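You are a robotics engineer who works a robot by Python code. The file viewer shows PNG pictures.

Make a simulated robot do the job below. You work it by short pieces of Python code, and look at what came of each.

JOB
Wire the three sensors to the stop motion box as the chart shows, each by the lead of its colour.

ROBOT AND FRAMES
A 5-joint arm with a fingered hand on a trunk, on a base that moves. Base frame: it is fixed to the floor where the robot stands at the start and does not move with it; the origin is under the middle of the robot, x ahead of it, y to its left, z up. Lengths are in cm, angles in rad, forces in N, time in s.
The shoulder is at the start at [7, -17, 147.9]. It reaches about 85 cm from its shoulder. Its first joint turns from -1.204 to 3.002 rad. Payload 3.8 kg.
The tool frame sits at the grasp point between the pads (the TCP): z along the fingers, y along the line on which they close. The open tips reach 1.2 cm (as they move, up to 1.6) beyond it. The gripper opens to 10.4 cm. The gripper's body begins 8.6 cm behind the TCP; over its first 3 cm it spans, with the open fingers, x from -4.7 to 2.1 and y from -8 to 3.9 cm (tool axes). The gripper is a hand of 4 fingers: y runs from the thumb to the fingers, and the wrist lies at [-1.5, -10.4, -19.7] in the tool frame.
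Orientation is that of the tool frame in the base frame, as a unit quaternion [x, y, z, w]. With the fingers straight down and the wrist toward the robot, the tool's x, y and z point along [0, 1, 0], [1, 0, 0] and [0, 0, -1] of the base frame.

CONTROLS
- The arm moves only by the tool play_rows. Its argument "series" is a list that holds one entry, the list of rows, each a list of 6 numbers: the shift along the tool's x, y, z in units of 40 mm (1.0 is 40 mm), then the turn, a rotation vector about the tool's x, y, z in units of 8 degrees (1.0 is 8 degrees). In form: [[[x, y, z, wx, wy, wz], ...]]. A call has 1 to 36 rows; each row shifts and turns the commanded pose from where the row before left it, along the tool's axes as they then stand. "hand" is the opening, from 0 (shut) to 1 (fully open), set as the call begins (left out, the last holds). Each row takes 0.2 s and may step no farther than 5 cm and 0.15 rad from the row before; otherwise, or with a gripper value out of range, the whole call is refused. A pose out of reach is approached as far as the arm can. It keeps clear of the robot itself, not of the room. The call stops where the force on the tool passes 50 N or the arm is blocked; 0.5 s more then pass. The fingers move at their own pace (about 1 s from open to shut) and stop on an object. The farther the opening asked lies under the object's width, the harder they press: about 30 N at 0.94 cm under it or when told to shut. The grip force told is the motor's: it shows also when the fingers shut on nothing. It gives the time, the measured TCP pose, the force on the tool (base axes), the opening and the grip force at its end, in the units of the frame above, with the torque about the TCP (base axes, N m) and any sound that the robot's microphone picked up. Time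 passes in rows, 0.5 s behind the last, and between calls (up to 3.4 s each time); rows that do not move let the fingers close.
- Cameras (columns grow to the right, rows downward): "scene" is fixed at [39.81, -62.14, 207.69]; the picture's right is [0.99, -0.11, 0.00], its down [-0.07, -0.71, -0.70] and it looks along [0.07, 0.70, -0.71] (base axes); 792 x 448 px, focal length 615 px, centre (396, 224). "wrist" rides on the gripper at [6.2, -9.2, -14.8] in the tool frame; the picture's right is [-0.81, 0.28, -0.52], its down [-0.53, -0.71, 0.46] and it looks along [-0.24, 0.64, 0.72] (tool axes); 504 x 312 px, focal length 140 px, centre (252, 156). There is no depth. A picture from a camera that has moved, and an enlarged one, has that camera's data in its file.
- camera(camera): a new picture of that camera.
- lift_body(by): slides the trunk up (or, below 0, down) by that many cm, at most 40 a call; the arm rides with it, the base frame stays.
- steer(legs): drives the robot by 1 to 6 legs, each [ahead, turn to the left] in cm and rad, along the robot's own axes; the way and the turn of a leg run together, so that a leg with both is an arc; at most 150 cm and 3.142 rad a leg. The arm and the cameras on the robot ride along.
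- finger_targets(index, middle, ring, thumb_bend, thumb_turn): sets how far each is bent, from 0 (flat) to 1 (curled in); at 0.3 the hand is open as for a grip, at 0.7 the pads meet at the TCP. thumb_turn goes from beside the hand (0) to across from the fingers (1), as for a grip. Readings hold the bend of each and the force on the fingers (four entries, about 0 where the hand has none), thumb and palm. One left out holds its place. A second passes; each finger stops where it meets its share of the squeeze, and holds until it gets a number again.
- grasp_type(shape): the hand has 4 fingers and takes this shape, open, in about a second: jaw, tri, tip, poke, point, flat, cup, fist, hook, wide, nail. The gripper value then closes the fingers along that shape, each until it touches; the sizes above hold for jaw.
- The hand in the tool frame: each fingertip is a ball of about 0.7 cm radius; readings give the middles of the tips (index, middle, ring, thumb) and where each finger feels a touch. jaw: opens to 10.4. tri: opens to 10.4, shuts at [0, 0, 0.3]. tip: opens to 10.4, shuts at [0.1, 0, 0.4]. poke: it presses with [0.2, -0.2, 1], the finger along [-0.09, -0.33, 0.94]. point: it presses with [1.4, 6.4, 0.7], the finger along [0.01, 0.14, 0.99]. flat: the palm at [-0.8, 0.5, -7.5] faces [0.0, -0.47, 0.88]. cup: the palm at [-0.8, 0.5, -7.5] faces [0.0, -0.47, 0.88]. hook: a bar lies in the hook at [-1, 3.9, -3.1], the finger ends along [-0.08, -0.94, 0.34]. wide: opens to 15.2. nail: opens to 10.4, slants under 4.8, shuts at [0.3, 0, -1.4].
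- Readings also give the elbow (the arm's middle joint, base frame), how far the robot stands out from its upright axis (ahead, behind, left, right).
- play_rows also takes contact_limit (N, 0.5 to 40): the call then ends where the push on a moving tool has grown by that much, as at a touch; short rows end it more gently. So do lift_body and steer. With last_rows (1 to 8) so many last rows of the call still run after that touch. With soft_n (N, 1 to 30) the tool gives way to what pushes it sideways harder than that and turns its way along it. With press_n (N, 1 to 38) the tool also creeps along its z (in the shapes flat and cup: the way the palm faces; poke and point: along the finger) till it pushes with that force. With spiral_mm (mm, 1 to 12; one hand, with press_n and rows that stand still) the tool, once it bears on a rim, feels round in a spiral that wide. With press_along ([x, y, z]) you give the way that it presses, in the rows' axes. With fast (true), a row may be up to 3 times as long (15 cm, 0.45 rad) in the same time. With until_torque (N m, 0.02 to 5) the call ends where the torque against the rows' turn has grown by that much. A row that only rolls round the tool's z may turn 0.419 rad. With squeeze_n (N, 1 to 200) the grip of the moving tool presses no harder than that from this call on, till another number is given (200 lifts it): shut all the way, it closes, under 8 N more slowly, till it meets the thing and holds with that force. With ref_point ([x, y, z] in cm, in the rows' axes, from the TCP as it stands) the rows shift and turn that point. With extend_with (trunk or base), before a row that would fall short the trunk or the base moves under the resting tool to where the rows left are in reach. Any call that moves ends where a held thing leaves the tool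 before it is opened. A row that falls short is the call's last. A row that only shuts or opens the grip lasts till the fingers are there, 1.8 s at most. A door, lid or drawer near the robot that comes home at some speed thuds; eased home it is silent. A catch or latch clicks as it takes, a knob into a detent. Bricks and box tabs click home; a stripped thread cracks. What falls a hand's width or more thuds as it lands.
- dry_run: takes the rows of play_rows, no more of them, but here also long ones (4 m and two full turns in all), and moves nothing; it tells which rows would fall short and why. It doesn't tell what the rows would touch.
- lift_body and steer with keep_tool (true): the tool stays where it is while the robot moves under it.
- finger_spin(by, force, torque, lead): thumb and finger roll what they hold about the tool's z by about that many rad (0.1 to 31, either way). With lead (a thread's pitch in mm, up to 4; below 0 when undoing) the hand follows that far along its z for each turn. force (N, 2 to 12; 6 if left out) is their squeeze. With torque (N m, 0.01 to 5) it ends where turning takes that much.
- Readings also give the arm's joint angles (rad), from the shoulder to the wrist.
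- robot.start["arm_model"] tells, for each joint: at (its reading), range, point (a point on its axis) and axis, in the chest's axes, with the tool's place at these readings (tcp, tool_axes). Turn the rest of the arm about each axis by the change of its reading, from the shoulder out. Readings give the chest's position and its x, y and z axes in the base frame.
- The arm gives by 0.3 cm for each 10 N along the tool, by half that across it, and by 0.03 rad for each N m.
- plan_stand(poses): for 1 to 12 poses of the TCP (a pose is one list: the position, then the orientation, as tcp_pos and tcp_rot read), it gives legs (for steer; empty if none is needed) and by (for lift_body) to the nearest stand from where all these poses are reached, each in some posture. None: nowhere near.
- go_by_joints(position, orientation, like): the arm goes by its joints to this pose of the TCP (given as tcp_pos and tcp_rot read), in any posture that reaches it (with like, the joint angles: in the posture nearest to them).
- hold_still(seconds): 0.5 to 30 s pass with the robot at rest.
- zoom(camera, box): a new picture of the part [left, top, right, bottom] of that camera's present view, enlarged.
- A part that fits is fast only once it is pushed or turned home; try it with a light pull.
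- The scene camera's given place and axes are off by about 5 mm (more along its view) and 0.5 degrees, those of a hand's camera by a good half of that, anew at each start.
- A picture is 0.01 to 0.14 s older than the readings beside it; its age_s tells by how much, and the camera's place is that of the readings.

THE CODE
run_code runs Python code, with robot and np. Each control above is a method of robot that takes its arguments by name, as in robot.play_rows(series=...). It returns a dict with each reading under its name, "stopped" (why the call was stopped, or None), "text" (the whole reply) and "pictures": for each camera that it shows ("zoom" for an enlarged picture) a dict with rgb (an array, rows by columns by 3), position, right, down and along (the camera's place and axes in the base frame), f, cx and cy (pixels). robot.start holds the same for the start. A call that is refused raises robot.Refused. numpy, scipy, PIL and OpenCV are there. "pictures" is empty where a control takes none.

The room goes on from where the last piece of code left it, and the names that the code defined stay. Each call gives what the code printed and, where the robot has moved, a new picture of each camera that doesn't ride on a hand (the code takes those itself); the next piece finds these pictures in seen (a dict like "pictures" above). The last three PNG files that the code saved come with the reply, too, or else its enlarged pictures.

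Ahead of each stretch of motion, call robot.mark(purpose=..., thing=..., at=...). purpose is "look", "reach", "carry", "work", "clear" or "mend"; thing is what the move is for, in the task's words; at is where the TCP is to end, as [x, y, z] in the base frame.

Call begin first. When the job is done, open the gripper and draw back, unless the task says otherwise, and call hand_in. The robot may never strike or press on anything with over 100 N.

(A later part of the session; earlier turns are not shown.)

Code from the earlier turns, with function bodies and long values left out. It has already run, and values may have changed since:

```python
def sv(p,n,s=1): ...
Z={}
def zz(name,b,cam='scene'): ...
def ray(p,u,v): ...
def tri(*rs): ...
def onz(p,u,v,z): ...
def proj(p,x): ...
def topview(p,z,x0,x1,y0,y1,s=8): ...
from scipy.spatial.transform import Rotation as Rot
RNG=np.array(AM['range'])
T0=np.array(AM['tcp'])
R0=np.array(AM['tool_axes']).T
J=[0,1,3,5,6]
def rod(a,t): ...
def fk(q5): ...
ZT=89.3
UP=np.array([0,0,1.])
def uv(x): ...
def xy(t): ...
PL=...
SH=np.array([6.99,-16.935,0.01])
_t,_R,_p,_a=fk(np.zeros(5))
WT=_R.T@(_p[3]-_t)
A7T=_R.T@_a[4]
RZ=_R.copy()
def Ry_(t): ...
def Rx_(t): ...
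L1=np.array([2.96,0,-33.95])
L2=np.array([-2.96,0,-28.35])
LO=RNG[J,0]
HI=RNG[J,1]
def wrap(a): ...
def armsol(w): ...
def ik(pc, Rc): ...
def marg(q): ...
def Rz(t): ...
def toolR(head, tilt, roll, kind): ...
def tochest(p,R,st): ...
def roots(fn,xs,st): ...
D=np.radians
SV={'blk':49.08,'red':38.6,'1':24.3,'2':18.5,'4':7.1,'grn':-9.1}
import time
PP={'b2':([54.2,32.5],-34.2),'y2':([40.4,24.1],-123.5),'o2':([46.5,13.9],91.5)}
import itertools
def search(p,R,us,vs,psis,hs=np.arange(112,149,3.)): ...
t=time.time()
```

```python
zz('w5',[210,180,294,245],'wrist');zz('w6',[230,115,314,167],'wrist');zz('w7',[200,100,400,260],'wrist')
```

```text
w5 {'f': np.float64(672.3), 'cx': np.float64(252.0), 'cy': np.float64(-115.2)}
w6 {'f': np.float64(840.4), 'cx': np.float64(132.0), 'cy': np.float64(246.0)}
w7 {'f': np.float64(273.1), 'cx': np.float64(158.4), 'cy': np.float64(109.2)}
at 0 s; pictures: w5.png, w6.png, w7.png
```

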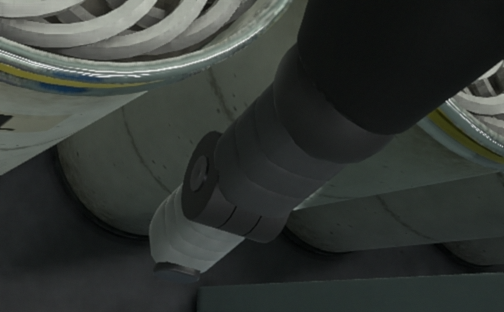

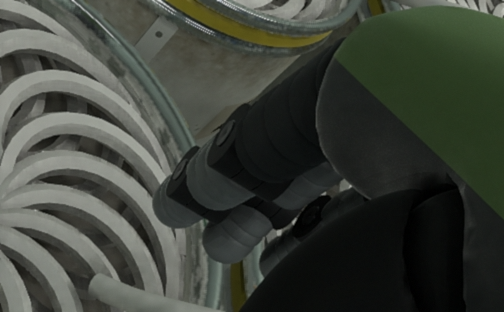

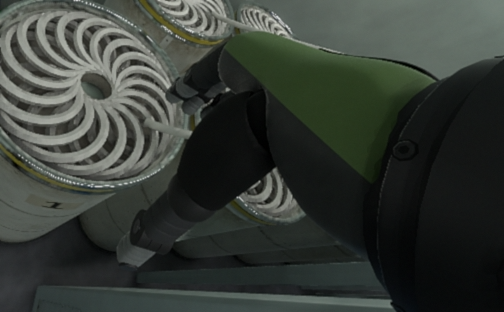

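```python
def okbase(bu,bv):
    return bv<=28 and bv>=-20 and np.hypot(bu-34.5,bv+13)>36 and np.hypot(bu-34.5,bv-54.6)>36
t=time.time()
RES={}
for k in ('b2','y2'):
  for tilt in (5,15):
    o=search(np.array([*PP[k][0],90.3]),toolR(D(PP[k][1]),D(tilt),0,'A'),range(-20,26,5),range(-20,29,6),range(-90,181,10),np.arange(115,149,4.))
    o=[r for r in o if okbase(r[0],r[1])]
    o.sort(key=lambda r:-r[5]);RES[k,tilt]=o
    print(k,tilt,len(o))
    for b in (0,1):
      for r in [r for r in o if r[4]==b][:10]:print('   ',r)
print(time.time()-t)
```

```text
b2 5 1
    (-5, 28, 50, np.float64(145.5), 0, 0.16, array([ 0.58,  0.37,  0.66, -1.85,  2.76]))
b2 15 0
y2 5 39
    (-5, -20, 130, np.float64(138.1), 0, 0.09, array([-1.06,  1.14,  0.71,  1.12,  0.95]))
    (-5, -14, 80, np.float64(118.0), 1, 0.32, array([-0.84,  2.17,  1.5 ,  0.85,  1.28]))
    (-10, -14, 80, np.float64(115.6), 1, 0.3, array([-0.85,  2.16,  1.3 ,  1.05,  1.26]))
    (-15, 4, 60, np.float64(115.5), 1, 0.27, array([-0.88,  2.29,  1.39,  1.12,  1.05]))
    (-5, 4, 60, np.float64(120.6), 1, 0.27, array([-0.87,  2.3 ,  1.79,  0.72,  1.06]))
    (-10, 4, 60, np.float64(119.2), 1, 0.26, array([-0.89,  2.29,  1.6 ,  0.9 ,  1.05]))
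    (-5, -20, 90, np.float64(120.8), 1, 0.25, array([-0.9 ,  2.04,  1.32,  0.9 ,  1.28]))
    (0, 4, 60, np.float64(120.2), 1, 0.25, array([-0.82,  2.32,  1.98,  0.57,  1.1 ]))
    (-10, -20, 90, np.float64(117.6), 1, 0.24, array([-0.91,  2.04,  1.11,  1.11,  1.28]))
    (0, -2, 70, np.float64(124.0), 1, 0.24, array([-0.91,  2.19,  1.87,  0.53,  1.11]))
    (-5, -2, 70, np.float64(124.2), 1, 0.21, array([-0.94,  2.17,  1.69,  0.7 ,  1.08]))
y2 15 21
    (0, -2, 70, np.float64(120.6), 1, 0.27, array([-0.89,  2.27,  1.78,  0.77,  1.28]))
    (-5, -2, 70, np.float64(120.5), 1, 0.22, array([-0.93,  2.25,  1.59,  0.93,  1.24]))
    (-10, -2, 70, np.float64(118.5), 1, 0.2, array([-0.95,  2.23,  1.38,  1.12,  1.22]))
    (-5, 4, 60, np.float64(116.1), 1, 0.19, array([-0.84,  2.38,  1.69,  0.97,  1.23]))
    (-5, -8, 80, np.float64(123.1), 1, 0.17, array([-0.99,  2.12,  1.45,  0.95,  1.26]))
    (-15, -8, 80, np.float64(115.6), 1, 0.16, array([-0.99,  2.11,  1.01,  1.4 ,  1.25]))
    (-10, -8, 80, np.float64(120.6), 1, 0.16, array([-1.  ,  2.1 ,  1.25,  1.15,  1.24]))
    (0, 4, 60, np.float64(115.4), 1, 0.16, array([-0.77,  2.4 ,  1.89,  0.83,  1.29]))
    (5, 16, 50, np.float64(124.1), 1, 0.15, array([-0.99,  2.42,  2.1 ,  0.52,  1.02]))
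    (-5, -14, 90, np.float64(124.4), 1, 0.14, array([-1.02,  1.99,  1.29,  1.02,  1.28]))
16.062647819519043
at 0 s; pictures: none, as the robot has not moved
```

```python
OPS={'o2-grn':('A',[46.5,13.5],91.5,'grn'),'o1-4':('A',[42.6,13.4],91.9,'4'),
'b1-red':('B',[56.0,35.7],-34.8,'red'),'b2-1':('B',[53.8,32.7],-34.2,'1'),
'y1-blk':('A',[37.5,26.5],-122.7,'blk'),'y2-2':('A',[40.7,24.5],-123.5,'2')}
def evalop(op,st,tl=None,rl=None,pr=0):
    kind,p_,h_,sk=op
    if tl is None: tl=[8,15,22,29] if kind=='A' else [38,43,48,53]
    if rl is None: rl=np.arange(-10,71,10) if kind=='A' else np.arange(-70,21,10)
    out=[]
    for a,b,s in roots(lambda x:(np.array([*p_,90.4]),toolR(D(h_),x,D(pr),kind)),D(np.array(tl)),st):
        for ro,b2,s2 in roots(lambda x:(np.array([69.5,SV[sk],94.]),toolR(0,a,x,kind)),D(np.array(rl)),st):
            out.append((round(min(marg(s[0]),marg(s2[0])),2),round(np.degrees(a)),round(np.degrees(ro)),b,b2,s[0].round(2),s2[0].round(2)))
    return out
t=time.time();SR={}
for name in ['o2-grn','o1-4','b1-red','b2-1']:
    o=[]
    for st in itertools.product(range(-10,21,5),range(-12,29,5),range(0,121,10),range(120,149,4)):
        if not okbase(st[0],st[1]):continue
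        for r in evalop(OPS[name],(st[0],st[1],D(st[2]),st[3])): o.append((st,)+r)
    o.sort(key=lambda r:-r[1]);SR[name]=o
    print(name,len(o),time.time()-t)
    for r in o[:12]:print('  ',r)
```

```text
o2-grn 444 11.238919496536255
   ((0, 13, 40, 148), 0.71, 19, 3, 0, 0, array([-0.45,  0.4 ,  1.77, -0.66,  1.08]), array([ 0.18,  0.67,  0.99, -1.3 ,  2.22]))
   ((0, 8, 40, 148), 0.69, 22, 8, 0, 0, array([-0.36,  0.29,  1.74, -0.66,  1.01]), array([ 0.18,  0.62,  1.08, -1.31,  2.3 ]))
   ((-5, 8, 40, 144), 0.66, 14, 8, 0, 0, array([-0.23,  0.35,  1.8 , -0.95,  0.94]), array([ 0.49,  0.65,  0.76, -1.35,  2.02]))
   ((-5, 3, 40, 144), 0.65, 20, 12, 0, 0, array([-0.16,  0.25,  1.75, -0.89,  0.92]), array([ 0.44,  0.59,  0.91, -1.36,  2.16]))
   ((-10, -7, 50, 140), 0.64, 21, 13, 0, 0, array([ 0.01,  0.33,  1.68, -1.02,  1.09]), array([ 0.59,  0.66,  0.73, -1.37,  2.22]))
   ((5, 18, 30, 148), 0.64, 14, 5, 0, 0, array([-0.49,  0.29,  1.86, -0.71,  0.8 ]), array([ 0.19,  0.61,  1.11, -1.37,  2.05]))
   ((-5, 3, 40, 148), 0.63, 21, 15, 0, 0, array([-0.15,  0.23,  1.59, -0.73,  0.92]), array([ 0.47,  0.56,  0.73, -1.17,  2.18]))
   ((-5, 8, 50, 144), 0.62, 18, -3, 0, 0, array([-0.44,  0.58,  1.84, -0.82,  1.36]), array([ 0.25,  0.77,  0.86, -1.39,  2.23]))
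   ((0, 18, 30, 148), 0.62, 10, 9, 0, 0, array([-0.34,  0.31,  1.78, -0.81,  0.75]), array([ 0.51,  0.59,  0.65, -1.21,  1.85]))
   ((0, 18, 40, 148), 0.62, 17, -1, 0, 0, array([-0.54,  0.52,  1.78, -0.61,  1.19]), array([ 0.19,  0.72,  0.88, -1.25,  2.16]))
   ((-10, -12, 50, 140), 0.61, 29, 20, 0, 0, array([ 0.07,  0.26,  1.58, -0.89,  1.1 ]), array([ 0.55,  0.6 ,  0.85, -1.32,  2.39]))
   ((-5, 3, 50, 144), 0.6, 22, 2, 0, 0, array([-0.33,  0.47,  1.8 , -0.81,  1.29]), array([ 0.24,  0.73,  0.97, -1.41,  2.33]))
o1-4 388 21.246104955673218
   ((0, 18, 30, 148), 0.67, 13, 20, 0, 0, array([-0.45,  0.3 ,  1.84, -0.74,  0.79]), array([ 0.52,  0.4 ,  0.86, -1.34,  2.01]))
   ((-5, 3, 40, 144), 0.63, 24, 28, 0, 0, array([-0.27,  0.23,  1.83, -0.82,  0.95]), array([ 0.57,  0.4 ,  0.89, -1.29,  2.31]))
   ((-5, 8, 40, 144), 0.63, 19, 21, 0, 0, array([-0.35,  0.33,  1.88, -0.86,  1.  ]), array([ 0.58,  0.46,  0.84, -1.36,  2.19]))
   ((0, 23, 30, 148), 0.63, 9, 16, 0, 0, array([-0.52,  0.42,  1.85, -0.72,  0.87]), array([ 0.54,  0.46,  0.77, -1.34,  1.92]))
   ((-5, 8, 40, 148), 0.62, 20, 24, 0, 0, array([-0.33,  0.3 ,  1.72, -0.7 ,  0.99]), array([ 0.6 ,  0.44,  0.66, -1.16,  2.22]))
   ((-10, -7, 50, 136), 0.6, 25, 28, 0, 0, array([-0.09,  0.33,  1.91, -1.13,  1.14]), array([ 0.79,  0.49,  0.72, -1.37,  2.35]))
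   ((-5, 3, 40, 148), 0.6, 25, 30, 0, 0, array([-0.26,  0.2 ,  1.67, -0.66,  0.94]), array([ 0.59,  0.38,  0.69, -1.1 ,  2.33]))
   ((-5, 13, 40, 144), 0.59, 14, 16, 0, 0, array([-0.43,  0.45,  1.92, -0.88,  1.07]), array([ 0.6 ,  0.52,  0.76, -1.39,  2.08]))
   ((0, 13, 40, 148), 0.59, 26, 20, 0, 0, array([-0.56,  0.39,  1.8 , -0.49,  1.15]), array([ 0.25,  0.49,  1.14, -1.31,  2.38]))
   ((-10, -7, 50, 140), 0.58, 28, 31, 0, 0, array([-0.12,  0.31,  1.78, -0.92,  1.16]), array([ 0.76,  0.47,  0.62, -1.19,  2.42]))
   ((-10, -2, 40, 136), 0.58, 21, 31, 0, 0, array([-0.04,  0.2 ,  1.91, -1.17,  0.87]), array([ 0.89,  0.38,  0.61, -1.32,  2.2 ]))
   ((-5, 18, 40, 144), 0.58, 10, 12, 0, 0, array([-0.53,  0.59,  1.94, -0.86,  1.17]), array([ 0.62,  0.57,  0.67, -1.38,  1.99]))
b1-red 166 28.437913179397583
   ((-10, 8, 80, 132), 0.8, 41, 19, 0, 0, array([-0.18,  0.94,  1.65, -1.2 ,  0.5 ]), array([-0.22,  1.14,  1.  ,  0.13,  0.53]))
   ((-5, -7, 100, 136), 0.79, 41, 10, 0, 0, array([-0.16,  0.94,  1.35, -1.2 ,  0.69]), array([-0.29,  1.14,  0.83, -0.04,  0.64]))
   ((-10, 13, 80, 136), 0.77, 39, 17, 0, 0, array([-0.39,  1.  ,  1.64, -1.06,  0.7 ]), array([-0.28,  1.11,  0.89,  0.27,  0.54]))
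   ((-5, -12, 100, 132), 0.75, 41, 18, 0, 0, array([ 0.04,  0.92,  1.29, -1.26,  0.53]), array([-0.14,  1.14,  0.79, -0.01,  0.61]))
   ((-5, -2, 100, 140), 0.74, 39, 6, 0, 0, array([-0.35,  0.95,  1.38, -1.1 ,  0.86]), array([-0.38,  1.11,  0.78,  0.04,  0.66]))
   ((-10, 3, 90, 132), 0.73, 46, 6, 0, 0, array([-0.28,  1.04,  1.55, -1.24,  0.66]), array([-0.42,  1.27,  1.  , -0.08,  0.63]))
   ((-10, 18, 70, 132), 0.7, 40, -57, 0, 0, array([-0.28,  0.96,  1.79, -1.14,  0.48]), array([ 0.7 ,  0.71,  0.73, -1.29, -1.31]))
   ((-10, 28, 50, 132), 0.7, 39, -49, 0, 0, array([-0.05,  0.66,  1.81, -1.07, -0.05]), array([ 0.72,  0.49,  0.93, -1.3 , -1.44]))
   ((-10, -2, 90, 128), 0.69, 47, 14, 0, 0, array([-0.06,  0.99,  1.52, -1.32,  0.46]), array([-0.27,  1.25,  0.99, -0.08,  0.61]))
   ((-10, 3, 90, 136), 0.69, 41, 16, 0, 0, array([-0.26,  0.97,  1.45, -1.1 ,  0.67]), array([-0.18,  1.09,  0.72,  0.21,  0.51]))
   ((-10, 23, 60, 132), 0.69, 39, -53, 0, 0, array([-0.16,  0.81,  1.81, -1.11,  0.22]), array([ 0.71,  0.6 ,  0.85, -1.32, -1.36]))
   ((-5, -2, 90, 132), 0.69, 40, 13, 0, 0, array([-0.11,  0.92,  1.6 , -1.32,  0.56]), array([-0.37,  1.24,  1.13, -0.13,  0.72]))
b2-1 64 35.299229860305786
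   ((-10, 28, 40, 132), 0.67, 38, -55, 0, 0, array([ 0.03,  0.45,  1.85, -1.08, -0.33]), array([ 0.66,  0.49,  1.03, -1.34, -1.61]))
   ((-10, -12, 100, 136), 0.61, 41, 2, 0, 0, array([-0.05,  0.93,  1.18, -1.09,  0.59]), array([-0.54,  1.22,  0.7 ,  0.14,  0.79]))
   ((-10, 28, 50, 132), 0.6, 40, -66, 0, 0, array([-0.2 ,  0.76,  1.92, -1.05,  0.08]), array([ 0.49,  0.67,  1.09, -1.39, -1.53]))
   ((-10, 23, 60, 132), 0.58, 39, 7, 0, 0, array([-0.33,  0.93,  1.92, -1.09,  0.39]), array([-0.57,  1.37,  1.13,  0.34,  0.6 ]))
   ((-10, 28, 40, 128), 0.57, 40, -57, 0, 0, array([ 0.06,  0.48,  1.95, -1.19, -0.34]), array([ 0.65,  0.51,  1.15, -1.44, -1.65]))
   ((-10, -7, 90, 124), 0.55, 47, -68, 0, 0, array([ 0.01,  0.99,  1.61, -1.45,  0.38]), array([ 0.7 ,  0.98,  0.59, -1.36, -1.38]))
   ((-10, -2, 80, 124), 0.54, 41, -62, 0, 0, array([ 0.11,  0.86,  1.72, -1.45,  0.24]), array([ 0.76,  0.87,  0.73, -1.46, -1.36]))
   ((-10, -7, 100, 140), 0.52, 40, 1, 0, 0, array([-0.23,  0.93,  1.22, -1.  ,  0.76]), array([-0.49,  1.12,  0.56,  0.28,  0.69]))
   ((-10, 8, 70, 128), 0.52, 39, -65, 0, 0, array([-0.02,  0.8 ,  1.83, -1.34,  0.24]), array([ 0.64,  0.78,  0.87, -1.49, -1.37]))
   ((-5, -7, 90, 128), 0.52, 41, -70, 0, 0, array([-0.04,  0.91,  1.7 , -1.47,  0.48]), array([ 0.64,  0.9 ,  0.64, -1.49, -1.24]))
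   ((-10, -2, 80, 128), 0.51, 38, -59, 0, 0, array([ 0.08,  0.82,  1.64, -1.34,  0.29]), array([ 0.81,  0.84,  0.55, -1.32, -1.3 ]))
   ((-10, 23, 50, 128), 0.51, 40, -61, 0, 0, array([-0.02,  0.64,  1.96, -1.24, -0.09]), array([ 0.6 ,  0.63,  1.14, -1.5 , -1.54]))
at 0 s; pictures: none, as the robot has not moved
```

```python
t=time.time()
for name in ['y1-blk','y2-2']:
  for alt in (0,1):
    op=list(OPS[name])
    if alt: op[3]={'blk':'2','2':'blk'}[op[3]]
    o=[]
    for st in itertools.product(range(-15,21,5),range(-17,29,5),range(30,141,10),range(114,149,4)):
        if not okbase(st[0],st[1]):continue
        for r in evalop(op,(st[0],st[1],D(st[2]),st[3]),tl=[0,8,16,24,32,40],rl=np.arange(-30,91,10)): o.append((st,)+r)
    o.sort(key=lambda r:-r[1]);SR[name,alt]=o
    print(name,op[3],len(o),time.time()-t)
    for r in o[:12]:print('  ',r)
```

```text
y1-blk blk 36 14.678976058959961
   ((0, 3, 70, 118), 0.23, 29, 45, 1, 0, array([-0.9 ,  2.32,  1.77,  0.98,  1.44]), array([ 0.98,  0.47,  0.99, -1.7 ,  2.77]))
   ((-5, 3, 70, 118), 0.19, 31, 48, 1, 0, array([-0.96,  2.31,  1.56,  1.16,  1.4 ]), array([ 1.11,  0.52,  0.7 , -1.49,  2.73]))
   ((0, 8, 60, 118), 0.17, 16, 39, 1, 0, array([-0.81,  2.4 ,  1.98,  0.72,  1.26]), array([ 1.14,  0.34,  0.79, -1.78,  2.5 ]))
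   ((-5, 3, 70, 114), 0.16, 36, 53, 1, 0, array([-0.92,  2.33,  1.51,  1.31,  1.5 ]), array([ 1.06,  0.52,  0.89, -1.55,  2.84]))
   ((0, -2, 80, 122), 0.15, 31, 43, 1, 0, array([-1.  ,  2.18,  1.62,  1.  ,  1.44]), array([ 0.98,  0.6 ,  0.75, -1.54,  2.84]))
   ((0, 3, 70, 114), 0.14, 35, 87, 1, 1, array([-0.84,  2.35,  1.73,  1.13,  1.54]), array([-0.97,  2.43,  1.48, -0.25, -0.54]))
   ((0, 18, 50, 126), 0.14, 7, 33, 1, 0, array([-1.01,  2.35,  2.08,  0.44,  0.88]), array([ 1.05,  0.25,  0.74, -1.77,  2.3 ]))
   ((-5, 8, 60, 114), 0.13, 26, 47, 1, 0, array([-0.84,  2.43,  1.71,  1.11,  1.36]), array([ 1.19,  0.38,  0.77, -1.63,  2.59]))
   ((-10, -2, 80, 114), 0.12, 39, 61, 1, 0, array([-1.03,  2.18,  1.14,  1.58,  1.51]), array([ 1.28,  0.71,  0.34, -1.12,  2.87]))
   ((0, 3, 70, 114), 0.12, 35, 51, 1, 0, array([-0.84,  2.35,  1.73,  1.13,  1.54]), array([ 0.95,  0.49,  1.14, -1.73,  2.88]))
   ((0, 8, 60, 114), 0.12, 22, 44, 1, 0, array([-0.75,  2.44,  1.94,  0.9 ,  1.38]), array([ 1.09,  0.34,  1.  , -1.84,  2.59]))
   ((0, 13, 60, 122), 0.12, 32, 45, 1, 0, array([-1.04,  2.4 ,  1.83,  0.91,  1.29]), array([ 0.77,  0.39,  1.29, -1.75,  2.76]))
y1-blk 2 50 29.161848068237305
   ((-15, 8, 60, 114), 0.19, 20, 22, 1, 0, array([-0.94,  2.38,  1.33,  1.33,  1.21]), array([ 1.1 ,  0.84,  0.74, -1.79,  2.04]))
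   ((-15, 8, 60, 114), 0.19, 20, 81, 1, 1, array([-0.94,  2.38,  1.33,  1.33,  1.21]), array([-0.78,  1.83,  0.91,  0.75, -1.48]))
   ((-10, 3, 60, 114), 0.19, 1, 68, 1, 1, array([-0.72,  2.35,  1.74,  0.83,  1.13]), array([-0.96,  2.04,  0.8 ,  1.05, -1.53]))
   ((-10, 8, 60, 122), 0.17, 9, 68, 1, 1, array([-0.95,  2.29,  1.67,  0.85,  1.04]), array([-0.98,  1.89,  0.96,  0.77, -1.6 ]))
   ((-10, 23, 40, 122), 0.16, 1, 24, 1, 0, array([-0.94,  2.41,  1.8 ,  0.78,  0.75]), array([ 1.18,  0.63,  0.49, -1.75,  1.69]))
   ((-5, 13, 50, 118), 0.16, 3, 77, 1, 1, array([-0.78,  2.4 ,  1.98,  0.66,  1.  ]), array([-0.83,  1.92,  1.15,  0.83, -1.73]))
   ((-15, -2, 70, 114), 0.15, 11, 68, 1, 1, array([-0.88,  2.27,  1.3 ,  1.21,  1.23]), array([-1.  ,  1.93,  0.61,  0.98, -1.39]))
   ((-10, -12, 90, 114), 0.15, 29, 10, 1, 0, array([-0.98,  2.08,  1.01,  1.51,  1.5 ]), array([ 0.84,  1.13,  0.72, -1.85,  2.36]))
   ((-10, -12, 90, 118), 0.15, 23, 11, 1, 0, array([-1.  ,  2.05,  1.08,  1.35,  1.41]), array([ 0.91,  1.1 ,  0.54, -1.75,  2.32]))
   ((-10, -7, 80, 118), 0.15, 19, 12, 1, 0, array([-0.95,  2.17,  1.3 ,  1.19,  1.35]), array([ 0.93,  0.98,  0.69, -1.85,  2.24]))
   ((-10, -2, 70, 118), 0.14, 10, 18, 1, 0, array([-0.87,  2.26,  1.54,  0.96,  1.22]), array([ 1.09,  0.87,  0.62, -1.87,  2.06]))
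   ((-15, 3, 70, 114), 0.13, 28, 16, 1, 0, array([-1.02,  2.28,  1.14,  1.51,  1.33]), array([ 0.91,  0.97,  0.86, -1.8 ,  2.22]))
y2-2 2 46 41.9210844039917
   ((-10, -7, 70, 114), 0.25, 2, 72, 1, 1, array([-0.78,  2.26,  1.47,  0.97,  1.2 ]), array([-0.91,  1.94,  0.79,  0.97, -1.46]))
   ((-15, -2, 70, 114), 0.21, 13, 73, 1, 1, array([-0.94,  2.24,  1.15,  1.34,  1.21]), array([-0.91,  1.87,  0.7 ,  0.9 , -1.41]))
   ((-10, 3, 60, 114), 0.21, 9, 81, 1, 1, array([-0.82,  2.35,  1.53,  1.07,  1.17]), array([-0.75,  1.86,  1.03,  0.79, -1.56]))
   ((-10, -2, 70, 122), 0.2, 6, 21, 1, 0, array([-0.95,  2.17,  1.48,  0.91,  1.08]), array([ 1.17,  0.86,  0.37, -1.71,  2.02]))
   ((-5, 13, 50, 122), 0.2, 4, 69, 1, 1, array([-0.91,  2.35,  1.84,  0.71,  0.92]), array([-0.95,  1.99,  1.16,  0.74, -1.69]))
   ((-10, 13, 50, 118), 0.16, 10, 66, 1, 1, array([-0.92,  2.41,  1.59,  1.03,  1.01]), array([-0.97,  2.08,  1.  ,  0.8 , -1.56]))
   ((-10, -2, 70, 122), 0.15, 6, 67, 1, 1, array([-0.95,  2.17,  1.48,  0.91,  1.08]), array([-1.01,  1.86,  0.87,  0.81, -1.52]))
   ((-10, -7, 80, 118), 0.14, 21, 12, 1, 0, array([-1.01,  2.14,  1.16,  1.32,  1.32]), array([ 0.89,  0.98,  0.74, -1.86,  2.27]))
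   ((-15, 8, 60, 114), 0.13, 22, 21, 1, 0, array([-1.02,  2.35,  1.16,  1.47,  1.18]), array([ 1.06,  0.84,  0.8 , -1.8 ,  2.08]))
   ((-15, 8, 60, 114), 0.13, 22, 84, 1, 1, array([-1.02,  2.35,  1.16,  1.47,  1.18]), array([-0.72,  1.78,  0.96,  0.69, -1.48]))
   ((-15, 8, 60, 118), 0.13, 15, 24, 1, 0, array([-1.02,  2.3 ,  1.26,  1.27,  1.08]), array([ 1.17,  0.83,  0.52, -1.67,  1.98]))
   ((-10, -12, 90, 114), 0.13, 29, 10, 1, 0, array([-1.03,  2.04,  0.88,  1.61,  1.45]), array([ 0.83,  1.13,  0.72, -1.86,  2.37]))
y2-2 blk 24 53.8275511264801
   ((0, 8, 60, 122), 0.19, 20, 41, 1, 0, array([-0.97,  2.36,  1.82,  0.82,  1.2 ]), array([ 1.02,  0.33,  0.87, -1.69,  2.57]))
   ((-5, 8, 60, 118), 0.16, 28, 48, 1, 0, array([-0.99,  2.4 ,  1.55,  1.18,  1.29]), array([ 1.09,  0.38,  0.8 , -1.55,  2.65]))
   ((0, 8, 60, 118), 0.15, 29, 48, 1, 0, array([-0.93,  2.41,  1.75,  1.02,  1.33]), array([ 0.94,  0.34,  1.12, -1.73,  2.72]))
   ((-5, 8, 60, 114), 0.14, 35, 54, 1, 0, array([-0.95,  2.43,  1.5 ,  1.35,  1.38]), array([ 1.04,  0.38,  0.99, -1.6 ,  2.77]))
   ((0, 8, 60, 114), 0.13, 34, 54, 1, 0, array([-0.88,  2.44,  1.71,  1.18,  1.43]), array([ 0.92,  0.34,  1.27, -1.75,  2.83]))
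   ((5, 8, 60, 122), 0.13, 15, 38, 1, 0, array([-0.91,  2.36,  2.05,  0.57,  1.18]), array([ 0.96,  0.28,  1.04, -1.88,  2.56]))
   ((0, 3, 70, 122), 0.12, 30, 45, 1, 0, array([-1.03,  2.27,  1.64,  1.02,  1.35]), array([ 0.92,  0.46,  0.95, -1.61,  2.81]))
   ((5, 8, 60, 118), 0.11, 24, 46, 1, 0, array([-0.85,  2.42,  1.99,  0.79,  1.34]), array([ 0.88,  0.29,  1.29, -1.9 ,  2.7 ]))
   ((-5, 3, 70, 118), 0.1, 36, 52, 1, 0, array([-1.05,  2.28,  1.39,  1.34,  1.4 ]), array([ 1.01,  0.51,  0.84, -1.47,  2.86]))
   ((0, 13, 50, 118), 0.1, 15, 41, 1, 0, array([-0.84,  2.47,  1.94,  0.8 ,  1.13]), array([ 1.11,  0.2 ,  0.89, -1.81,  2.44]))
   ((0, 23, 40, 126), 0.1, 9, 37, 1, 0, array([-1.05,  2.44,  1.95,  0.62,  0.8 ]), array([ 0.99,  0.13,  0.89, -1.78,  2.25]))
   ((5, 8, 60, 114), 0.1, 30, 52, 1, 0, array([-0.79,  2.45,  1.95,  0.96,  1.45]), array([ 0.87,  0.3 ,  1.43, -1.91,  2.81]))
at 0 s; pictures: none, as the robot has not moved
```

```python
for name in ['o2-grn','o1-4','b1-red','b2-1','y1-blk','y2-2']:
  for pos in [(0,0),(-4,1),(0,6)]:
    o=[]
    for ps,h in itertools.product(range(20,111,5),range(114,149,2)):
        tl=[5,12,19,26,33] if OPS[name][0]=='A' else None
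        for r in evalop(OPS[name],(*pos,D(ps),h),tl=tl): o.append(((ps,h),)+r)
    o.sort(key=lambda r:-r[1])
    print(name,pos,len(o))
    for r in o[:5]:print('  ',r)
```

```text
o2-grn (0, 0) 87
   ((40, 144), 0.55, 29, 16, 0, 0, array([-0.26,  0.15,  1.8 , -0.75,  0.95]), array([ 0.17,  0.57,  1.33, -1.42,  2.43]))
   ((40, 146), 0.55, 29, 18, 0, 0, array([-0.25,  0.14,  1.72, -0.68,  0.94]), array([ 0.17,  0.56,  1.26, -1.34,  2.44]))
   ((40, 148), 0.54, 30, 19, 0, 0, array([-0.24,  0.14,  1.64, -0.6 ,  0.94]), array([ 0.18,  0.54,  1.19, -1.25,  2.45]))
   ((40, 142), 0.51, 28, 15, 0, 0, array([-0.27,  0.16,  1.88, -0.83,  0.95]), array([ 0.18,  0.59,  1.38, -1.49,  2.41]))
   ((35, 140), 0.46, 27, 18, 0, 0, array([-0.21,  0.06,  1.92, -0.93,  0.78]), array([ 0.27,  0.52,  1.4 , -1.54,  2.3 ]))
o2-grn (-4, 1) 120
   ((45, 146), 0.65, 25, 11, 0, 0, array([-0.23,  0.3 ,  1.69, -0.73,  1.09]), array([ 0.28,  0.63,  1.01, -1.32,  2.35]))
   ((45, 148), 0.63, 26, 13, 0, 0, array([-0.22,  0.28,  1.6 , -0.65,  1.08]), array([ 0.29,  0.61,  0.93, -1.22,  2.38]))
   ((40, 144), 0.61, 23, 14, 0, 0, array([-0.16,  0.21,  1.74, -0.85,  0.92]), array([ 0.37,  0.57,  1.04, -1.37,  2.25]))
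   ((40, 146), 0.6, 24, 15, 0, 0, array([-0.16,  0.2 ,  1.66, -0.77,  0.92]), array([ 0.37,  0.56,  0.97, -1.29,  2.26]))
   ((45, 144), 0.6, 24, 9, 0, 0, array([-0.24,  0.31,  1.77, -0.82,  1.09]), array([ 0.28,  0.65,  1.07, -1.4 ,  2.33]))
o2-grn (0, 6) 86
   ((40, 148), 0.65, 24, 11, 0, 0, array([-0.33,  0.25,  1.72, -0.65,  0.99]), array([ 0.18,  0.6 ,  1.12, -1.3 ,  2.34]))
   ((40, 146), 0.62, 24, 9, 0, 0, array([-0.34,  0.27,  1.8 , -0.73,  1.  ]), array([ 0.17,  0.62,  1.19, -1.39,  2.32]))
   ((35, 146), 0.57, 22, 13, 0, 0, array([-0.27,  0.16,  1.78, -0.78,  0.82]), array([ 0.27,  0.55,  1.14, -1.37,  2.21]))
   ((35, 144), 0.56, 21, 12, 0, 0, array([-0.28,  0.17,  1.86, -0.86,  0.82]), array([ 0.27,  0.57,  1.21, -1.45,  2.19]))
   ((35, 148), 0.56, 22, 15, 0, 0, array([-0.26,  0.16,  1.7 , -0.71,  0.81]), array([ 0.28,  0.53,  1.06, -1.29,  2.22]))
o1-4 (0, 0) 69
   ((40, 140), 0.48, 32, 34, 0, 0, array([-0.38,  0.12,  2.01, -0.82,  0.95]), array([ 0.34,  0.37,  1.39, -1.45,  2.52]))
   ((40, 142), 0.47, 32, 35, 0, 0, array([-0.37,  0.11,  1.94, -0.74,  0.94]), array([ 0.33,  0.36,  1.33, -1.38,  2.53]))
   ((40, 144), 0.46, 32, 36, 0, 0, array([-0.36,  0.1 ,  1.86, -0.67,  0.94]), array([ 0.33,  0.35,  1.27, -1.3 ,  2.54]))
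   ((40, 146), 0.45, 32, 37, 0, 0, array([-0.35,  0.1 ,  1.78, -0.6 ,  0.93]), array([ 0.33,  0.34,  1.19, -1.22,  2.55]))
   ((40, 148), 0.44, 32, 38, 0, 0, array([-0.34,  0.09,  1.7 , -0.53,  0.93]), array([ 0.33,  0.33,  1.11, -1.14,  2.56]))
o1-4 (-4, 1) 116
   ((40, 142), 0.58, 26, 30, 0, 0, array([-0.28,  0.18,  1.89, -0.86,  0.94]), array([ 0.51,  0.38,  1.05, -1.36,  2.37]))
   ((40, 144), 0.58, 27, 31, 0, 0, array([-0.27,  0.17,  1.82, -0.78,  0.94]), array([ 0.51,  0.37,  0.99, -1.28,  2.39]))
   ((40, 146), 0.57, 27, 32, 0, 0, array([-0.26,  0.16,  1.74, -0.7 ,  0.94]), array([ 0.52,  0.36,  0.91, -1.19,  2.4 ]))
   ((40, 148), 0.56, 28, 33, 0, 0, array([-0.25,  0.16,  1.66, -0.63,  0.93]), array([ 0.53,  0.35,  0.81, -1.1 ,  2.41]))
   ((40, 140), 0.55, 26, 29, 0, 0, array([-0.27,  0.19,  1.97, -0.94,  0.94]), array([ 0.52,  0.39,  1.11, -1.44,  2.35]))
o1-4 (0, 6) 67
   ((40, 144), 0.57, 28, 26, 0, 0, array([-0.46,  0.25,  1.93, -0.69,  1.03]), array([ 0.3 ,  0.43,  1.28, -1.41,  2.43]))
   ((40, 146), 0.56, 28, 28, 0, 0, array([-0.45,  0.23,  1.85, -0.62,  1.02]), array([ 0.3 ,  0.42,  1.21, -1.33,  2.45]))
   ((40, 148), 0.55, 28, 29, 0, 0, array([-0.43,  0.22,  1.77, -0.55,  1.01]), array([ 0.3 ,  0.4 ,  1.14, -1.25,  2.46]))
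   ((35, 144), 0.54, 24, 29, 0, 0, array([-0.39,  0.14,  1.92, -0.79,  0.82]), array([ 0.4 ,  0.35,  1.2 , -1.41,  2.31]))
   ((35, 146), 0.53, 24, 30, 0, 0, array([-0.38,  0.13,  1.85, -0.72,  0.82]), array([ 0.4 ,  0.34,  1.13, -1.33,  2.32]))
b1-red (0, 0) 22
   ((95, 132), 0.53, 43, -65, 0, 0, array([-0.36,  1.01,  1.8 , -1.48,  0.79]), array([ 0.6 ,  0.86,  0.63, -1.42, -1.09]))
   ((90, 130), 0.5, 40, -60, 0, 0, array([-0.22,  0.94,  1.84, -1.5 ,  0.64]), array([ 0.69,  0.8 ,  0.71, -1.48, -1.09]))
   ((95, 130), 0.46, 46, -68, 0, 0, array([-0.35,  1.03,  1.84, -1.55,  0.77]), array([ 0.56,  0.87,  0.73, -1.5 , -1.14]))
   ((90, 128), 0.44, 42, -61, 0, 0, array([-0.2 ,  0.96,  1.88, -1.57,  0.61]), array([ 0.65,  0.81,  0.81, -1.55, -1.12]))
   ((85, 126), 0.42, 38, -54, 0, 0, array([-0.05,  0.87,  1.9 , -1.59,  0.46]), array([ 0.75,  0.75,  0.85, -1.59, -1.1 ]))
b1-red (-4, 1) 40
   ((90, 134), 0.64, 39, 7, 0, 0, array([-0.25,  0.94,  1.66, -1.3 ,  0.67]), array([-0.51,  1.29,  1.19, -0.17,  0.79]))
   ((95, 138), 0.62, 38, 4, 0, 0, array([-0.37,  0.96,  1.55, -1.18,  0.84]), array([-0.53,  1.22,  1.05, -0.1 ,  0.77]))
   ((85, 130), 0.61, 39, 13, 0, 0, array([-0.1 ,  0.89,  1.74, -1.4 ,  0.49]), array([-0.43,  1.32,  1.29, -0.18,  0.79]))
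   ((90, 130), 0.56, 44, -59, 0, 0, array([-0.24,  1.  ,  1.75, -1.43,  0.64]), array([ 0.71,  0.84,  0.6 , -1.33, -1.16]))
   ((85, 128), 0.55, 41, -52, 0, 0, array([-0.09,  0.91,  1.78, -1.46,  0.47]), array([ 0.79,  0.78,  0.68, -1.38, -1.14]))
b1-red (0, 6) 16
   ((90, 134), 0.51, 38, -68, 0, 0, array([-0.49,  1.03,  1.88, -1.38,  0.9 ]), array([ 0.55,  0.8 ,  0.69, -1.5 , -1.09]))
   ((85, 130), 0.38, 39, -64, 0, 0, array([-0.33,  0.98,  1.97, -1.49,  0.69]), array([ 0.57,  0.77,  0.91, -1.62, -1.12]))
   ((85, 128), 0.33, 42, -66, 0, 0, array([-0.31,  1.  ,  2.01, -1.56,  0.67]), array([ 0.55,  0.79,  1.  , -1.68, -1.15]))
   ((80, 126), 0.3, 38, -58, 0, 0, array([-0.15,  0.89,  2.03, -1.59,  0.48]), array([ 0.64,  0.72,  1.06, -1.71, -1.14]))
   ((85, 126), 0.28, 44, -67, 0, 0, array([-0.29,  1.02,  2.05, -1.63,  0.64]), array([ 0.53,  0.81,  1.08, -1.73, -1.19]))
b2-1 (0, 0) 0
b2-1 (-4, 1) 3
   ((75, 118), 0.12, 39, -66, 0, 0, array([ 0.19,  0.77,  2.03, -1.75,  0.14]), array([ 0.66,  0.82,  1.2 , -1.89, -1.35]))
   ((75, 116), 0.08, 40, -66, 0, 0, array([ 0.23,  0.78,  2.05, -1.8 ,  0.1 ]), array([ 0.68,  0.84,  1.24, -1.93, -1.38]))
   ((75, 114), 0.05, 41, -66, 0, 0, array([ 0.28,  0.78,  2.07, -1.85,  0.06]), array([ 0.7 ,  0.85,  1.27, -1.96, -1.41]))
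b2-1 (0, 6) 0
y1-blk (0, 0) 6
   ((70, 116), 0.23, 20, 44, 1, 0, array([-0.79,  2.34,  1.83,  0.86,  1.42]), array([ 1.22,  0.45,  0.63, -1.63,  2.62]))
   ((70, 114), 0.21, 23, 46, 1, 0, array([-0.76,  2.35,  1.8 ,  0.95,  1.48]), array([ 1.19,  0.45,  0.75, -1.68,  2.66]))
   ((75, 120), 0.21, 29, 44, 1, 0, array([-0.94,  2.26,  1.7 ,  0.96,  1.44]), array([ 1.01,  0.53,  0.84, -1.61,  2.79]))
   ((75, 122), 0.19, 25, 41, 1, 0, array([-0.96,  2.24,  1.74,  0.86,  1.37]), array([ 1.06,  0.53,  0.68, -1.57,  2.71]))
   ((75, 118), 0.15, 32, 47, 1, 0, array([-0.92,  2.27,  1.68,  1.05,  1.5 ]), array([ 0.97,  0.54,  0.95, -1.64,  2.86]))
y1-blk (-4, 1) 2
   ((75, 120), 0.14, 33, 47, 1, 0, array([-1.01,  2.23,  1.52,  1.15,  1.42]), array([ 1.04,  0.58,  0.72, -1.47,  2.81]))
   ((75, 122), 0.13, 29, 45, 1, 0, array([-1.03,  2.22,  1.56,  1.06,  1.36]), array([ 1.09,  0.58,  0.58, -1.41,  2.74]))
y1-blk (0, 6) 9
   ((65, 122), 0.23, 17, 37, 1, 0, array([-0.92,  2.32,  1.92,  0.67,  1.23]), array([ 1.1 ,  0.4 ,  0.7 , -1.68,  2.53]))
   ((65, 120), 0.21, 22, 40, 1, 0, array([-0.9 ,  2.35,  1.88,  0.79,  1.31]), array([ 1.04,  0.41,  0.88, -1.73,  2.61]))
   ((65, 118), 0.19, 25, 43, 1, 0, array([-0.87,  2.37,  1.86,  0.89,  1.37]), array([ 1.  ,  0.41,  1.  , -1.76,  2.67]))
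   ((65, 116), 0.18, 29, 46, 1, 0, array([-0.85,  2.39,  1.83,  0.98,  1.43]), array([ 0.98,  0.41,  1.09, -1.78,  2.73]))
   ((65, 114), 0.17, 31, 49, 1, 0, array([-0.82,  2.4 ,  1.81,  1.05,  1.48]), array([ 0.98,  0.42,  1.16, -1.79,  2.77]))
y2-2 (0, 0) 0
y2-2 (-4, 1) 1
   ((75, 130), 0.04, 11, -4, 1, 0, array([-1.1 ,  2.04,  1.62,  0.72,  1.02]), array([ 0.61,  0.85,  0.82, -1.96,  2.25]))
y2-2 (0, 6) 0
at 0 s; pictures: none, as the robot has not moved
```

```python
t=time.time()
for pos in [(-8,-6),(-8,-2),(-8,2),(-11,-6),(-11,-2),(-11,3),(-14,0)]:
  print(pos)
  for name in ['o2-grn','o1-4','b1-red','b2-1','y1-blk','y2-2']:
    o=[]
    rng={'o':range(30,61,5),'b':range(60,111,5),'y':range(55,96,5)}[name[0]]
    for ps,h in itertools.product(rng,range(114,149,2)):
        tl=[5,12,19,26,33] if OPS[name][0]=='A' else None
        for r in evalop(OPS[name],(*pos,D(ps),h),tl=tl): o.append(((ps,h),)+r[:5])
    o.sort(key=lambda r:-r[1])
    print('  ',name,len(o),o[:3])
print(time.time()-t)
```

```text
(-8, -6)
   o2-grn 116 [((45, 142), 0.63, 26, 18, 0, 0), ((50, 142), 0.63, 25, 12, 0, 0), ((50, 144), 0.63, 27, 14, 0, 0)]
   o1-4 92 [((45, 136), 0.57, 28, 32, 0, 0), ((45, 138), 0.56, 29, 34, 0, 0), ((45, 140), 0.54, 30, 35, 0, 0)]
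   b1-red 23 [((95, 132), 0.77, 43, 16, 0, 0), ((100, 132), 0.74, 49, 5, 0, 0), ((100, 134), 0.73, 46, 8, 0, 0)]
   b2-1 19 [((85, 124), 0.52, 41, -63, 0, 0), ((90, 128), 0.51, 44, -69, 0, 0), ((85, 122), 0.47, 43, -65, 0, 0)]
   y1-blk 0 []
   y2-2 11 [((80, 124), 0.12, 15, 7, 1, 0), ((80, 126), 0.12, 10, 11, 1, 0), ((80, 122), 0.11, 19, 6, 1, 0)]
(-8, -2)
   o2-grn 107 [((50, 144), 0.71, 21, 9, 0, 0), ((45, 144), 0.68, 22, 14, 0, 0), ((55, 144), 0.68, 22, 4, 0, 0)]
   o1-4 96 [((45, 140), 0.64, 25, 28, 0, 0), ((45, 142), 0.64, 26, 29, 0, 0), ((45, 144), 0.61, 27, 31, 0, 0)]
   b1-red 37 [((95, 134), 0.79, 44, 8, 0, 0), ((90, 132), 0.76, 41, 17, 0, 0), ((95, 136), 0.73, 42, 13, 0, 0)]
   b2-1 17 [((85, 130), 0.56, 40, -67, 0, 0), ((80, 126), 0.5, 39, -63, 0, 0), ((80, 124), 0.44, 40, -64, 0, 0)]
   y1-blk 0 []
   y2-2 5 [((70, 122), 0.11, 8, 14, 1, 0), ((75, 124), 0.11, 16, 5, 1, 0), ((75, 122), 0.05, 21, 5, 1, 0)]
(-8, 2)
   o2-grn 72 [((40, 142), 0.64, 17, 14, 0, 0), ((45, 142), 0.64, 15, 9, 0, 0), ((40, 140), 0.61, 16, 13, 0, 0)]
   o1-4 79 [((45, 142), 0.65, 21, 24, 0, 0), ((50, 142), 0.63, 23, 20, 0, 0), ((40, 140), 0.62, 20, 27, 0, 0)]
   b1-red 47 [((90, 136), 0.83, 40, 14, 0, 0), ((90, 134), 0.78, 42, 9, 0, 0), ((95, 138), 0.77, 41, 7, 0, 0)]
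   b2-1 11 [((80, 130), 0.55, 39, -69, 0, 0), ((75, 124), 0.39, 39, -65, 0, 0), ((75, 122), 0.34, 41, -66, 0, 0)]
   y1-blk 0 []
   y2-2 3 [((70, 126), 0.1, 11, 6, 1, 0), ((65, 122), 0.07, 8, 13, 1, 0), ((70, 124), 0.07, 17, 5, 1, 0)]
(-11, -6)
   o2-grn 89 [((45, 138), 0.64, 20, 17, 0, 0), ((45, 136), 0.58, 19, 17, 0, 0), ((40, 136), 0.57, 22, 22, 0, 0)]
   o1-4 65 [((45, 134), 0.57, 23, 32, 0, 0), ((40, 130), 0.54, 24, 35, 0, 0), ((40, 132), 0.54, 25, 36, 0, 0)]
   b1-red 15 [((95, 128), 0.74, 48, 15, 0, 0), ((100, 130), 0.7, 52, 6, 0, 0), ((95, 126), 0.68, 51, 12, 0, 0)]
   b2-1 22 [((85, 130), 0.59, 38, 8, 0, 0), ((90, 134), 0.59, 39, 5, 0, 0), ((95, 138), 0.59, 39, 6, 0, 0)]
   y1-blk 0 []
   y2-2 11 [((75, 118), 0.21, 12, 21, 1, 0), ((75, 116), 0.18, 16, 20, 1, 0), ((75, 114), 0.13, 18, 20, 1, 0)]
(-11, -2)
   o2-grn 64 [((40, 136), 0.59, 17, 18, 0, 0), ((40, 134), 0.55, 16, 18, 0, 0), ((35, 132), 0.53, 19, 22, 0, 0)]
   o1-4 49 [((60, 140), 0.57, 27, 17, 0, 0), ((60, 138), 0.53, 30, 16, 0, 0), ((40, 132), 0.52, 19, 31, 0, 0)]
   b1-red 22 [((90, 130), 0.77, 45, 19, 0, 0), ((95, 130), 0.74, 50, 6, 0, 0), ((95, 132), 0.74, 48, 10, 0, 0)]
   b2-1 24 [((85, 126), 0.59, 46, -69, 0, 0), ((80, 124), 0.58, 42, -61, 0, 0), ((80, 126), 0.55, 40, -60, 0, 0)]
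   y1-blk 0 []
   y2-2 10 [((70, 120), 0.2, 9, 21, 1, 0), ((70, 118), 0.17, 13, 19, 1, 0), ((70, 116), 0.12, 17, 18, 1, 0)]
(-11, 3)
   o2-grn 32 [((60, 140), 0.58, 29, -5, 0, 0), ((60, 142), 0.57, 29, -3, 0, 0), ((60, 138), 0.54, 29, -8, 0, 0)]
   o1-4 34 [((55, 144), 0.55, 30, 20, 0, 0), ((55, 136), 0.53, 32, 16, 0, 0), ((60, 138), 0.53, 22, 9, 0, 0)]
   b1-red 37 [((90, 132), 0.8, 47, 7, 0, 0), ((85, 130), 0.76, 44, 18, 0, 0), ((90, 134), 0.76, 44, 12, 0, 0)]
   b2-1 24 [((75, 128), 0.63, 39, -61, 0, 0), ((80, 128), 0.62, 43, -70, 0, 0), ((75, 126), 0.57, 41, -63, 0, 0)]
   y1-blk 0 []
   y2-2 12 [((65, 120), 0.15, 13, 16, 1, 0), ((65, 122), 0.12, 8, 65, 1, 1), ((60, 114), 0.11, 8, 26, 1, 0)]
(-14, 0)
   o2-grn 12 [((60, 130), 0.41, 32, -7, 0, 0), ((30, 120), 0.34, 16, 31, 0, 0), ((30, 122), 0.29, 16, 31, 0, 0)]
   o1-4 10 [((60, 136), 0.55, 32, 17, 0, 0), ((60, 138), 0.54, 33, 18, 0, 0), ((60, 134), 0.53, 32, 15, 0, 0)]
   b1-red 8 [((90, 126), 0.73, 52, 12, 0, 0), ((90, 128), 0.72, 50, 16, 0, 0), ((85, 120), 0.61, 52, 19, 0, 0)]
   b2-1 30 [((80, 130), 0.79, 41, 15, 0, 0), ((75, 124), 0.66, 41, 17, 0, 0), ((85, 134), 0.66, 41, 12, 0, 0)]
   y1-blk 0 []
   y2-2 9 [((70, 114), 0.16, 21, 21, 1, 0), ((70, 116), 0.15, 18, 21, 1, 0), ((70, 118), 0.15, 15, 23, 1, 0)]
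26.356494665145874
at 0 s; pictures: none, as the robot has not moved
```

```python
from scipy.optimize import least_squares
TH=np.radians(17.0)
U=np.array([np.cos(TH),np.sin(TH),0]);V=np.array([-np.sin(TH),np.cos(TH),0]);RT=np.stack([U,V,UP],1)  # table->base
class St: pass
S=St();LOG=[]
def upd(r,show=True):
    S.r=r;S.p=RT.T@np.array(r['tcp_pos']);S.R=RT.T@Rot.from_quat(r['tcp_rot']).as_matrix()
    S.q=np.array(r['joint angles'])[J];S.cp=RT.T@np.array(r['chest position']);S.cR=RT.T@np.array(r['chest axes']).T
    S.F=RT.T@np.array(r['wrist_force']);LOG.append({k:v for k,v in r.items() if k!='pictures'})
    if show:
        print('t',r['clock'],'stop:',r['stopped'],'| p',S.p,'q',S.q,'chest',S.cp,round(np.degrees(np.arctan2(S.cR[1,0],S.cR[0,0])),1),'| F',S.F,'gap',r['finger_gap'],'grip',r['grasp_force'],r['finger forces'])
        extra=[l for l in r['text'].split('\n') if l.split(':')[0] not in KN]
        if extra: print('   ',extra)
    return r
KN=[l.split(':')[0] for l in robot.start['text'].split('\n')]
upd(robot.start)
def FK(q,ch=None):
    cp,cR=ch or (S.cp,S.cR);t,R,pts,ax=fk(q);return cp+cR@t,cR@R,pts@cR.T+cp
def chest_of(st): return (np.array([st[0],st[1],st[3]],float),Rz(st[2]))
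def rv(R): return Rot.from_matrix(R).as_rotvec()
def solve(p,R,seed,free=None,ch=None,wf=0.02,off=np.zeros(3)):
    # p: place of the tool point off; free: tool axis about which the turn is free
    def f(q):
        t,Rq,_=FK(q,ch)
        if free is None: e=rv(R.T@Rq)*3
        else: e=np.r_[(Rq@free-R@free)*20,rv(R.T@Rq)@free*wf]
        return np.r_[(t+Rq@off-p),e]
    s=least_squares(f,np.clip(seed,LO+.021,HI-.021),bounds=(LO+.02,HI-.02));return s.x,float(np.linalg.norm(s.fun))
def rows_of(poses,p0=None,R0_=None):
    p=S.p if p0 is None else p0;R=S.R if R0_ is None else R0_;rows=[]
    for pp,RR in poses:
        rows.append([float(x) for x in np.r_[R.T@(pp-p)/4,rv(R.T@RR)/D(8)]]);p,R=pp,RR
    return rows
def desc(R,kind):
    y=R[:,1];return dict(yhead=round(np.degrees(np.arctan2(y[1],y[0])),1),yroll=round(np.degrees(np.arcsin(y[2])),1),tilt=round(np.degrees(np.arctan2(R[2,0],-R[2,2]))*(1 if kind=='A' else -1),1))
for k,(n,a,b) in PL.items():
    a=uv(onz(Z[n],*a,ZT+.75));b=uv(onz(Z[n],*b,ZT+.75));print(k,a,b,np.degrees(np.arctan2(*(b-a)[[1,0]])).round(1))
SK={k:uv(onz(Z[n],*a,ZT+4.5)) for k,(n,a) in {'blk':('c',(180,212)),'red':('c',(271,353)),'1':('d',(227,110)),'2':('d',(272,180)),'3':('d',(319,252)),'4':('d',(369,328)),'grn':('e',(298,279))}.items()}
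print(SK);SV={k:v[1] for k,v in SK.items()}
st=(-6.4,-1.7,D(45),144);ch=chest_of(st)
qp,e=solve(np.array([46.7,13.1,90.4]),toolR(D(91),D(22),0,'A'),np.array([-.2,.3,1.7,-.8,1.1]),free=np.array([0,1.,0]),ch=ch);print(qp,e,desc(FK(qp,ch)[1],'A'))
qh,e=solve(np.array([46.7,13.1,98]),toolR(D(91),D(22),0,'A'),qp,free=np.array([0,1.,0]),ch=ch);print(qh,e,desc(FK(qh,ch)[1],'A'))
for s in np.linspace(0,1,9):
    t,R,pts=FK(S.q+(qh-S.q)*s,ch);print(t,desc(R,'A'),'elbow',pts[2],'wrist',pts[3])
```

```text
t 0.0 stop: None | p [ 31.44 -36.77 115.31] q [-0.93  2.37  2.4  -0.83  2.37] chest [  0.11  -0.09 148.03] -17.0 | F [-0.76 -0.08  0.5 ] gap 10.34 grip 0.0 [0.0, 0.0, 0.0, 0.0, 0.1, 0.0]
b1 [55.74 35.58 90.05] [58.78 33.43 90.05] -35.3
b2 [53.48 32.69 90.05] [56.6  30.53 90.05] -34.7
y1 [38.17 26.85 90.05] [35.98 23.51 90.05] -123.2
y2 [41.3  24.77 90.05] [39.05 21.43 90.05] -124.0
o1 [42.75 12.27 90.05] [42.66 16.01 90.05] 91.4
o2 [46.68 12.27 90.05] [46.62 16.05 90.05] 90.9
{'blk': array([71.99, 48.45, 93.8 ]), 'red': array([71.95, 37.99, 93.8 ]), '1': array([71.97, 23.69, 93.8 ]), '2': array([71.93, 17.91, 93.8 ]), '3': array([71.93, 12.22, 93.8 ]), '4': array([71.96,  6.5 , 93.8 ]), 'grn': array([71.9 , -9.75, 93.8 ])}
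[-0.13  0.29  1.68 -0.85  1.05] 0.0005050010939066801 {'yhead': np.float64(1.0), 'yroll': np.float64(-0.0), 'tilt': np.float64(23.4)}
[-0.09  0.32  1.94 -1.2   1.02] 0.001178889082925192 {'yhead': np.float64(1.0), 'yroll': np.float64(0.0), 'tilt': np.float64(18.6)}
[ 40.69   8.76 111.39] {'yhead': np.float64(45.0), 'yroll': np.float64(-0.0), 'tilt': np.float64(-0.0)} elbow [ 42.25 -10.4  156.33] wrist [ 34.37   0.31 131.11]
[ 46.7    7.49 113.46] {'yhead': np.float64(38.0), 'yroll': np.float64(9.3), 'tilt': np.float64(-0.0)} elbow [ 41.58 -18.72 153.86] wrist [ 36.99  -2.   131.23]
[ 51.45   4.99 114.54] {'yhead': np.float64(30.0), 'yroll': np.float64(16.3), 'tilt': np.float64(0.8)} elbow [ 39.6  -25.67 149.38] wrist [ 38.86  -4.3  130.52]
[ 54.63   2.11 114.13] {'yhead': np.float64(21.2), 'yroll': np.float64(20.4), 'tilt': np.float64(2.6)} elbow [ 36.68 -30.55 143.23] wrist [ 39.99  -6.15 128.89]
[ 56.11  -0.14 112.06] {'yhead': np.float64(12.6), 'yroll': np.float64(21.3), 'tilt': np.float64(5.3)} elbow [ 33.18 -32.89 136.01] wrist [ 40.42  -7.04 126.43]
[ 55.93  -0.75 108.6 ] {'yhead': np.float64(5.3), 'yroll': np.float64(19.1), 'tilt': np.float64(8.3)} elbow [ 29.42 -32.44 128.45] wrist [ 40.22  -6.55 123.43]
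[ 54.21   1.07 104.42] {'yhead': np.float64(0.4), 'yroll': np.float64(14.2), 'tilt': np.float64(11.3)} elbow [ 25.6  -29.26 121.37] wrist [ 39.46  -4.37 120.33]
[ 51.09   5.72 100.51] {'yhead': np.float64(-1.2), 'yroll': np.float64(7.4), 'tilt': np.float64(14.5)} elbow [ 21.86 -23.68 115.56] wrist [ 38.19  -0.41 117.72]
[46.7 13.1 98. ] {'yhead': np.float64(1.0), 'yroll': np.float64(0.0), 'tilt': np.float64(18.6)} elbow [ 18.22 -16.29 111.68] wrist [ 36.39   5.2  116.21]
at 0 s; pictures: none, as the robot has not moved
```

```python
def mark(pur,thing,at): robot.mark(purpose=pur,thing=thing,at=[float(x) for x in RT@np.array(at)])
PICS=[]
def wpic(tag):
    p=robot.camera(camera='wrist')['pictures']['wrist'];p=dict(p);p['tag']=tag;p['tp']=S.p.copy();p['tR']=S.R.copy();PICS.append(p);return p
mark('reach','orange lead, far plug',[46.7,13.1,98])
upd(robot.steer(legs=[[-7,1.08]]))
upd(robot.lift_body(by=-4))
r=upd(robot.grasp_type(shape='tip'));print(r['text'])
sv(wpic('o_stand'),'w.png',2)
```

```text
t 3.1 stop: None | p [ 40.79   7.92 115.45] q [-0.93  2.37  2.4  -0.83  2.37] chest [ -6.53  -1.62 147.85] 44.0 | F [-0.32 -0.01  0.1 ] gap 10.34 grip 0.1 [0.0, 0.0, 0.0, 0.1, 0.0, 0.0]
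t 4.3 stop: None | p [ 40.81   7.93 111.31] q [-0.92  2.37  2.4  -0.83  2.37] chest [ -6.57  -1.54 144.02] 43.9 | F [-0.43 -0.39  0.6 ] gap 10.34 grip 0.0 [0.1, 0.1, 0.0, 0.0, 0.0, 0.1]
t 5.2 stop: None | p [ 40.85   7.94 111.27] q [-0.93  2.37  2.4  -0.83  2.37] chest [ -6.53  -1.51 144.02] 43.9 | F [ 0.1  -0.35 -0.3 ] gap 9.75 grip 0.1 [0.1, 0.1, 0.1, 0.1, 0.0, 0.1]
clock: 5.2
tcp_pos: [36.74, 19.54, 111.27]
tcp_rot: [0.252, 0.968, 0.0, 0.0]
wrist_force: [0.2, -0.3, -0.3]
moment: [0.01, 0.07, 0.01]
finger_gap: 9.75
grasp_force: 0.1
shape: tip
bend: [0.31, 0.9, 0.93, 0.3, 0.97]
finger forces: [0.1, 0.1, 0.1, 0.1, 0.0, 0.1]
fingertips: [[-0.01, 5.83, 0.2], [-0.88, -0.34, -4.23], [-2.61, -0.73, -5.25], [-0.05, -5.89, 0.21]]
joint angles: [-0.925, 2.367, 0.0, 2.398, 0.0, -0.827, 2.367]
elbow: [43.38, 1.35, 156.18]
trunk travel left (down, up): [-89.2, 4.8]
robot x, y, heading: [-6.01, -3.53, 1.063]
stands out: [47.4, 27.2, 30.9, 48.6]
chest position: [-5.8, -3.35, 144.02]
chest axes: [[0.4856, 0.8742, -0.0001], [-0.8742, 0.4856, 0.0002], [0.0002, 0.0, 1.0]]
at 6 s; pictures: scene, w.png
```

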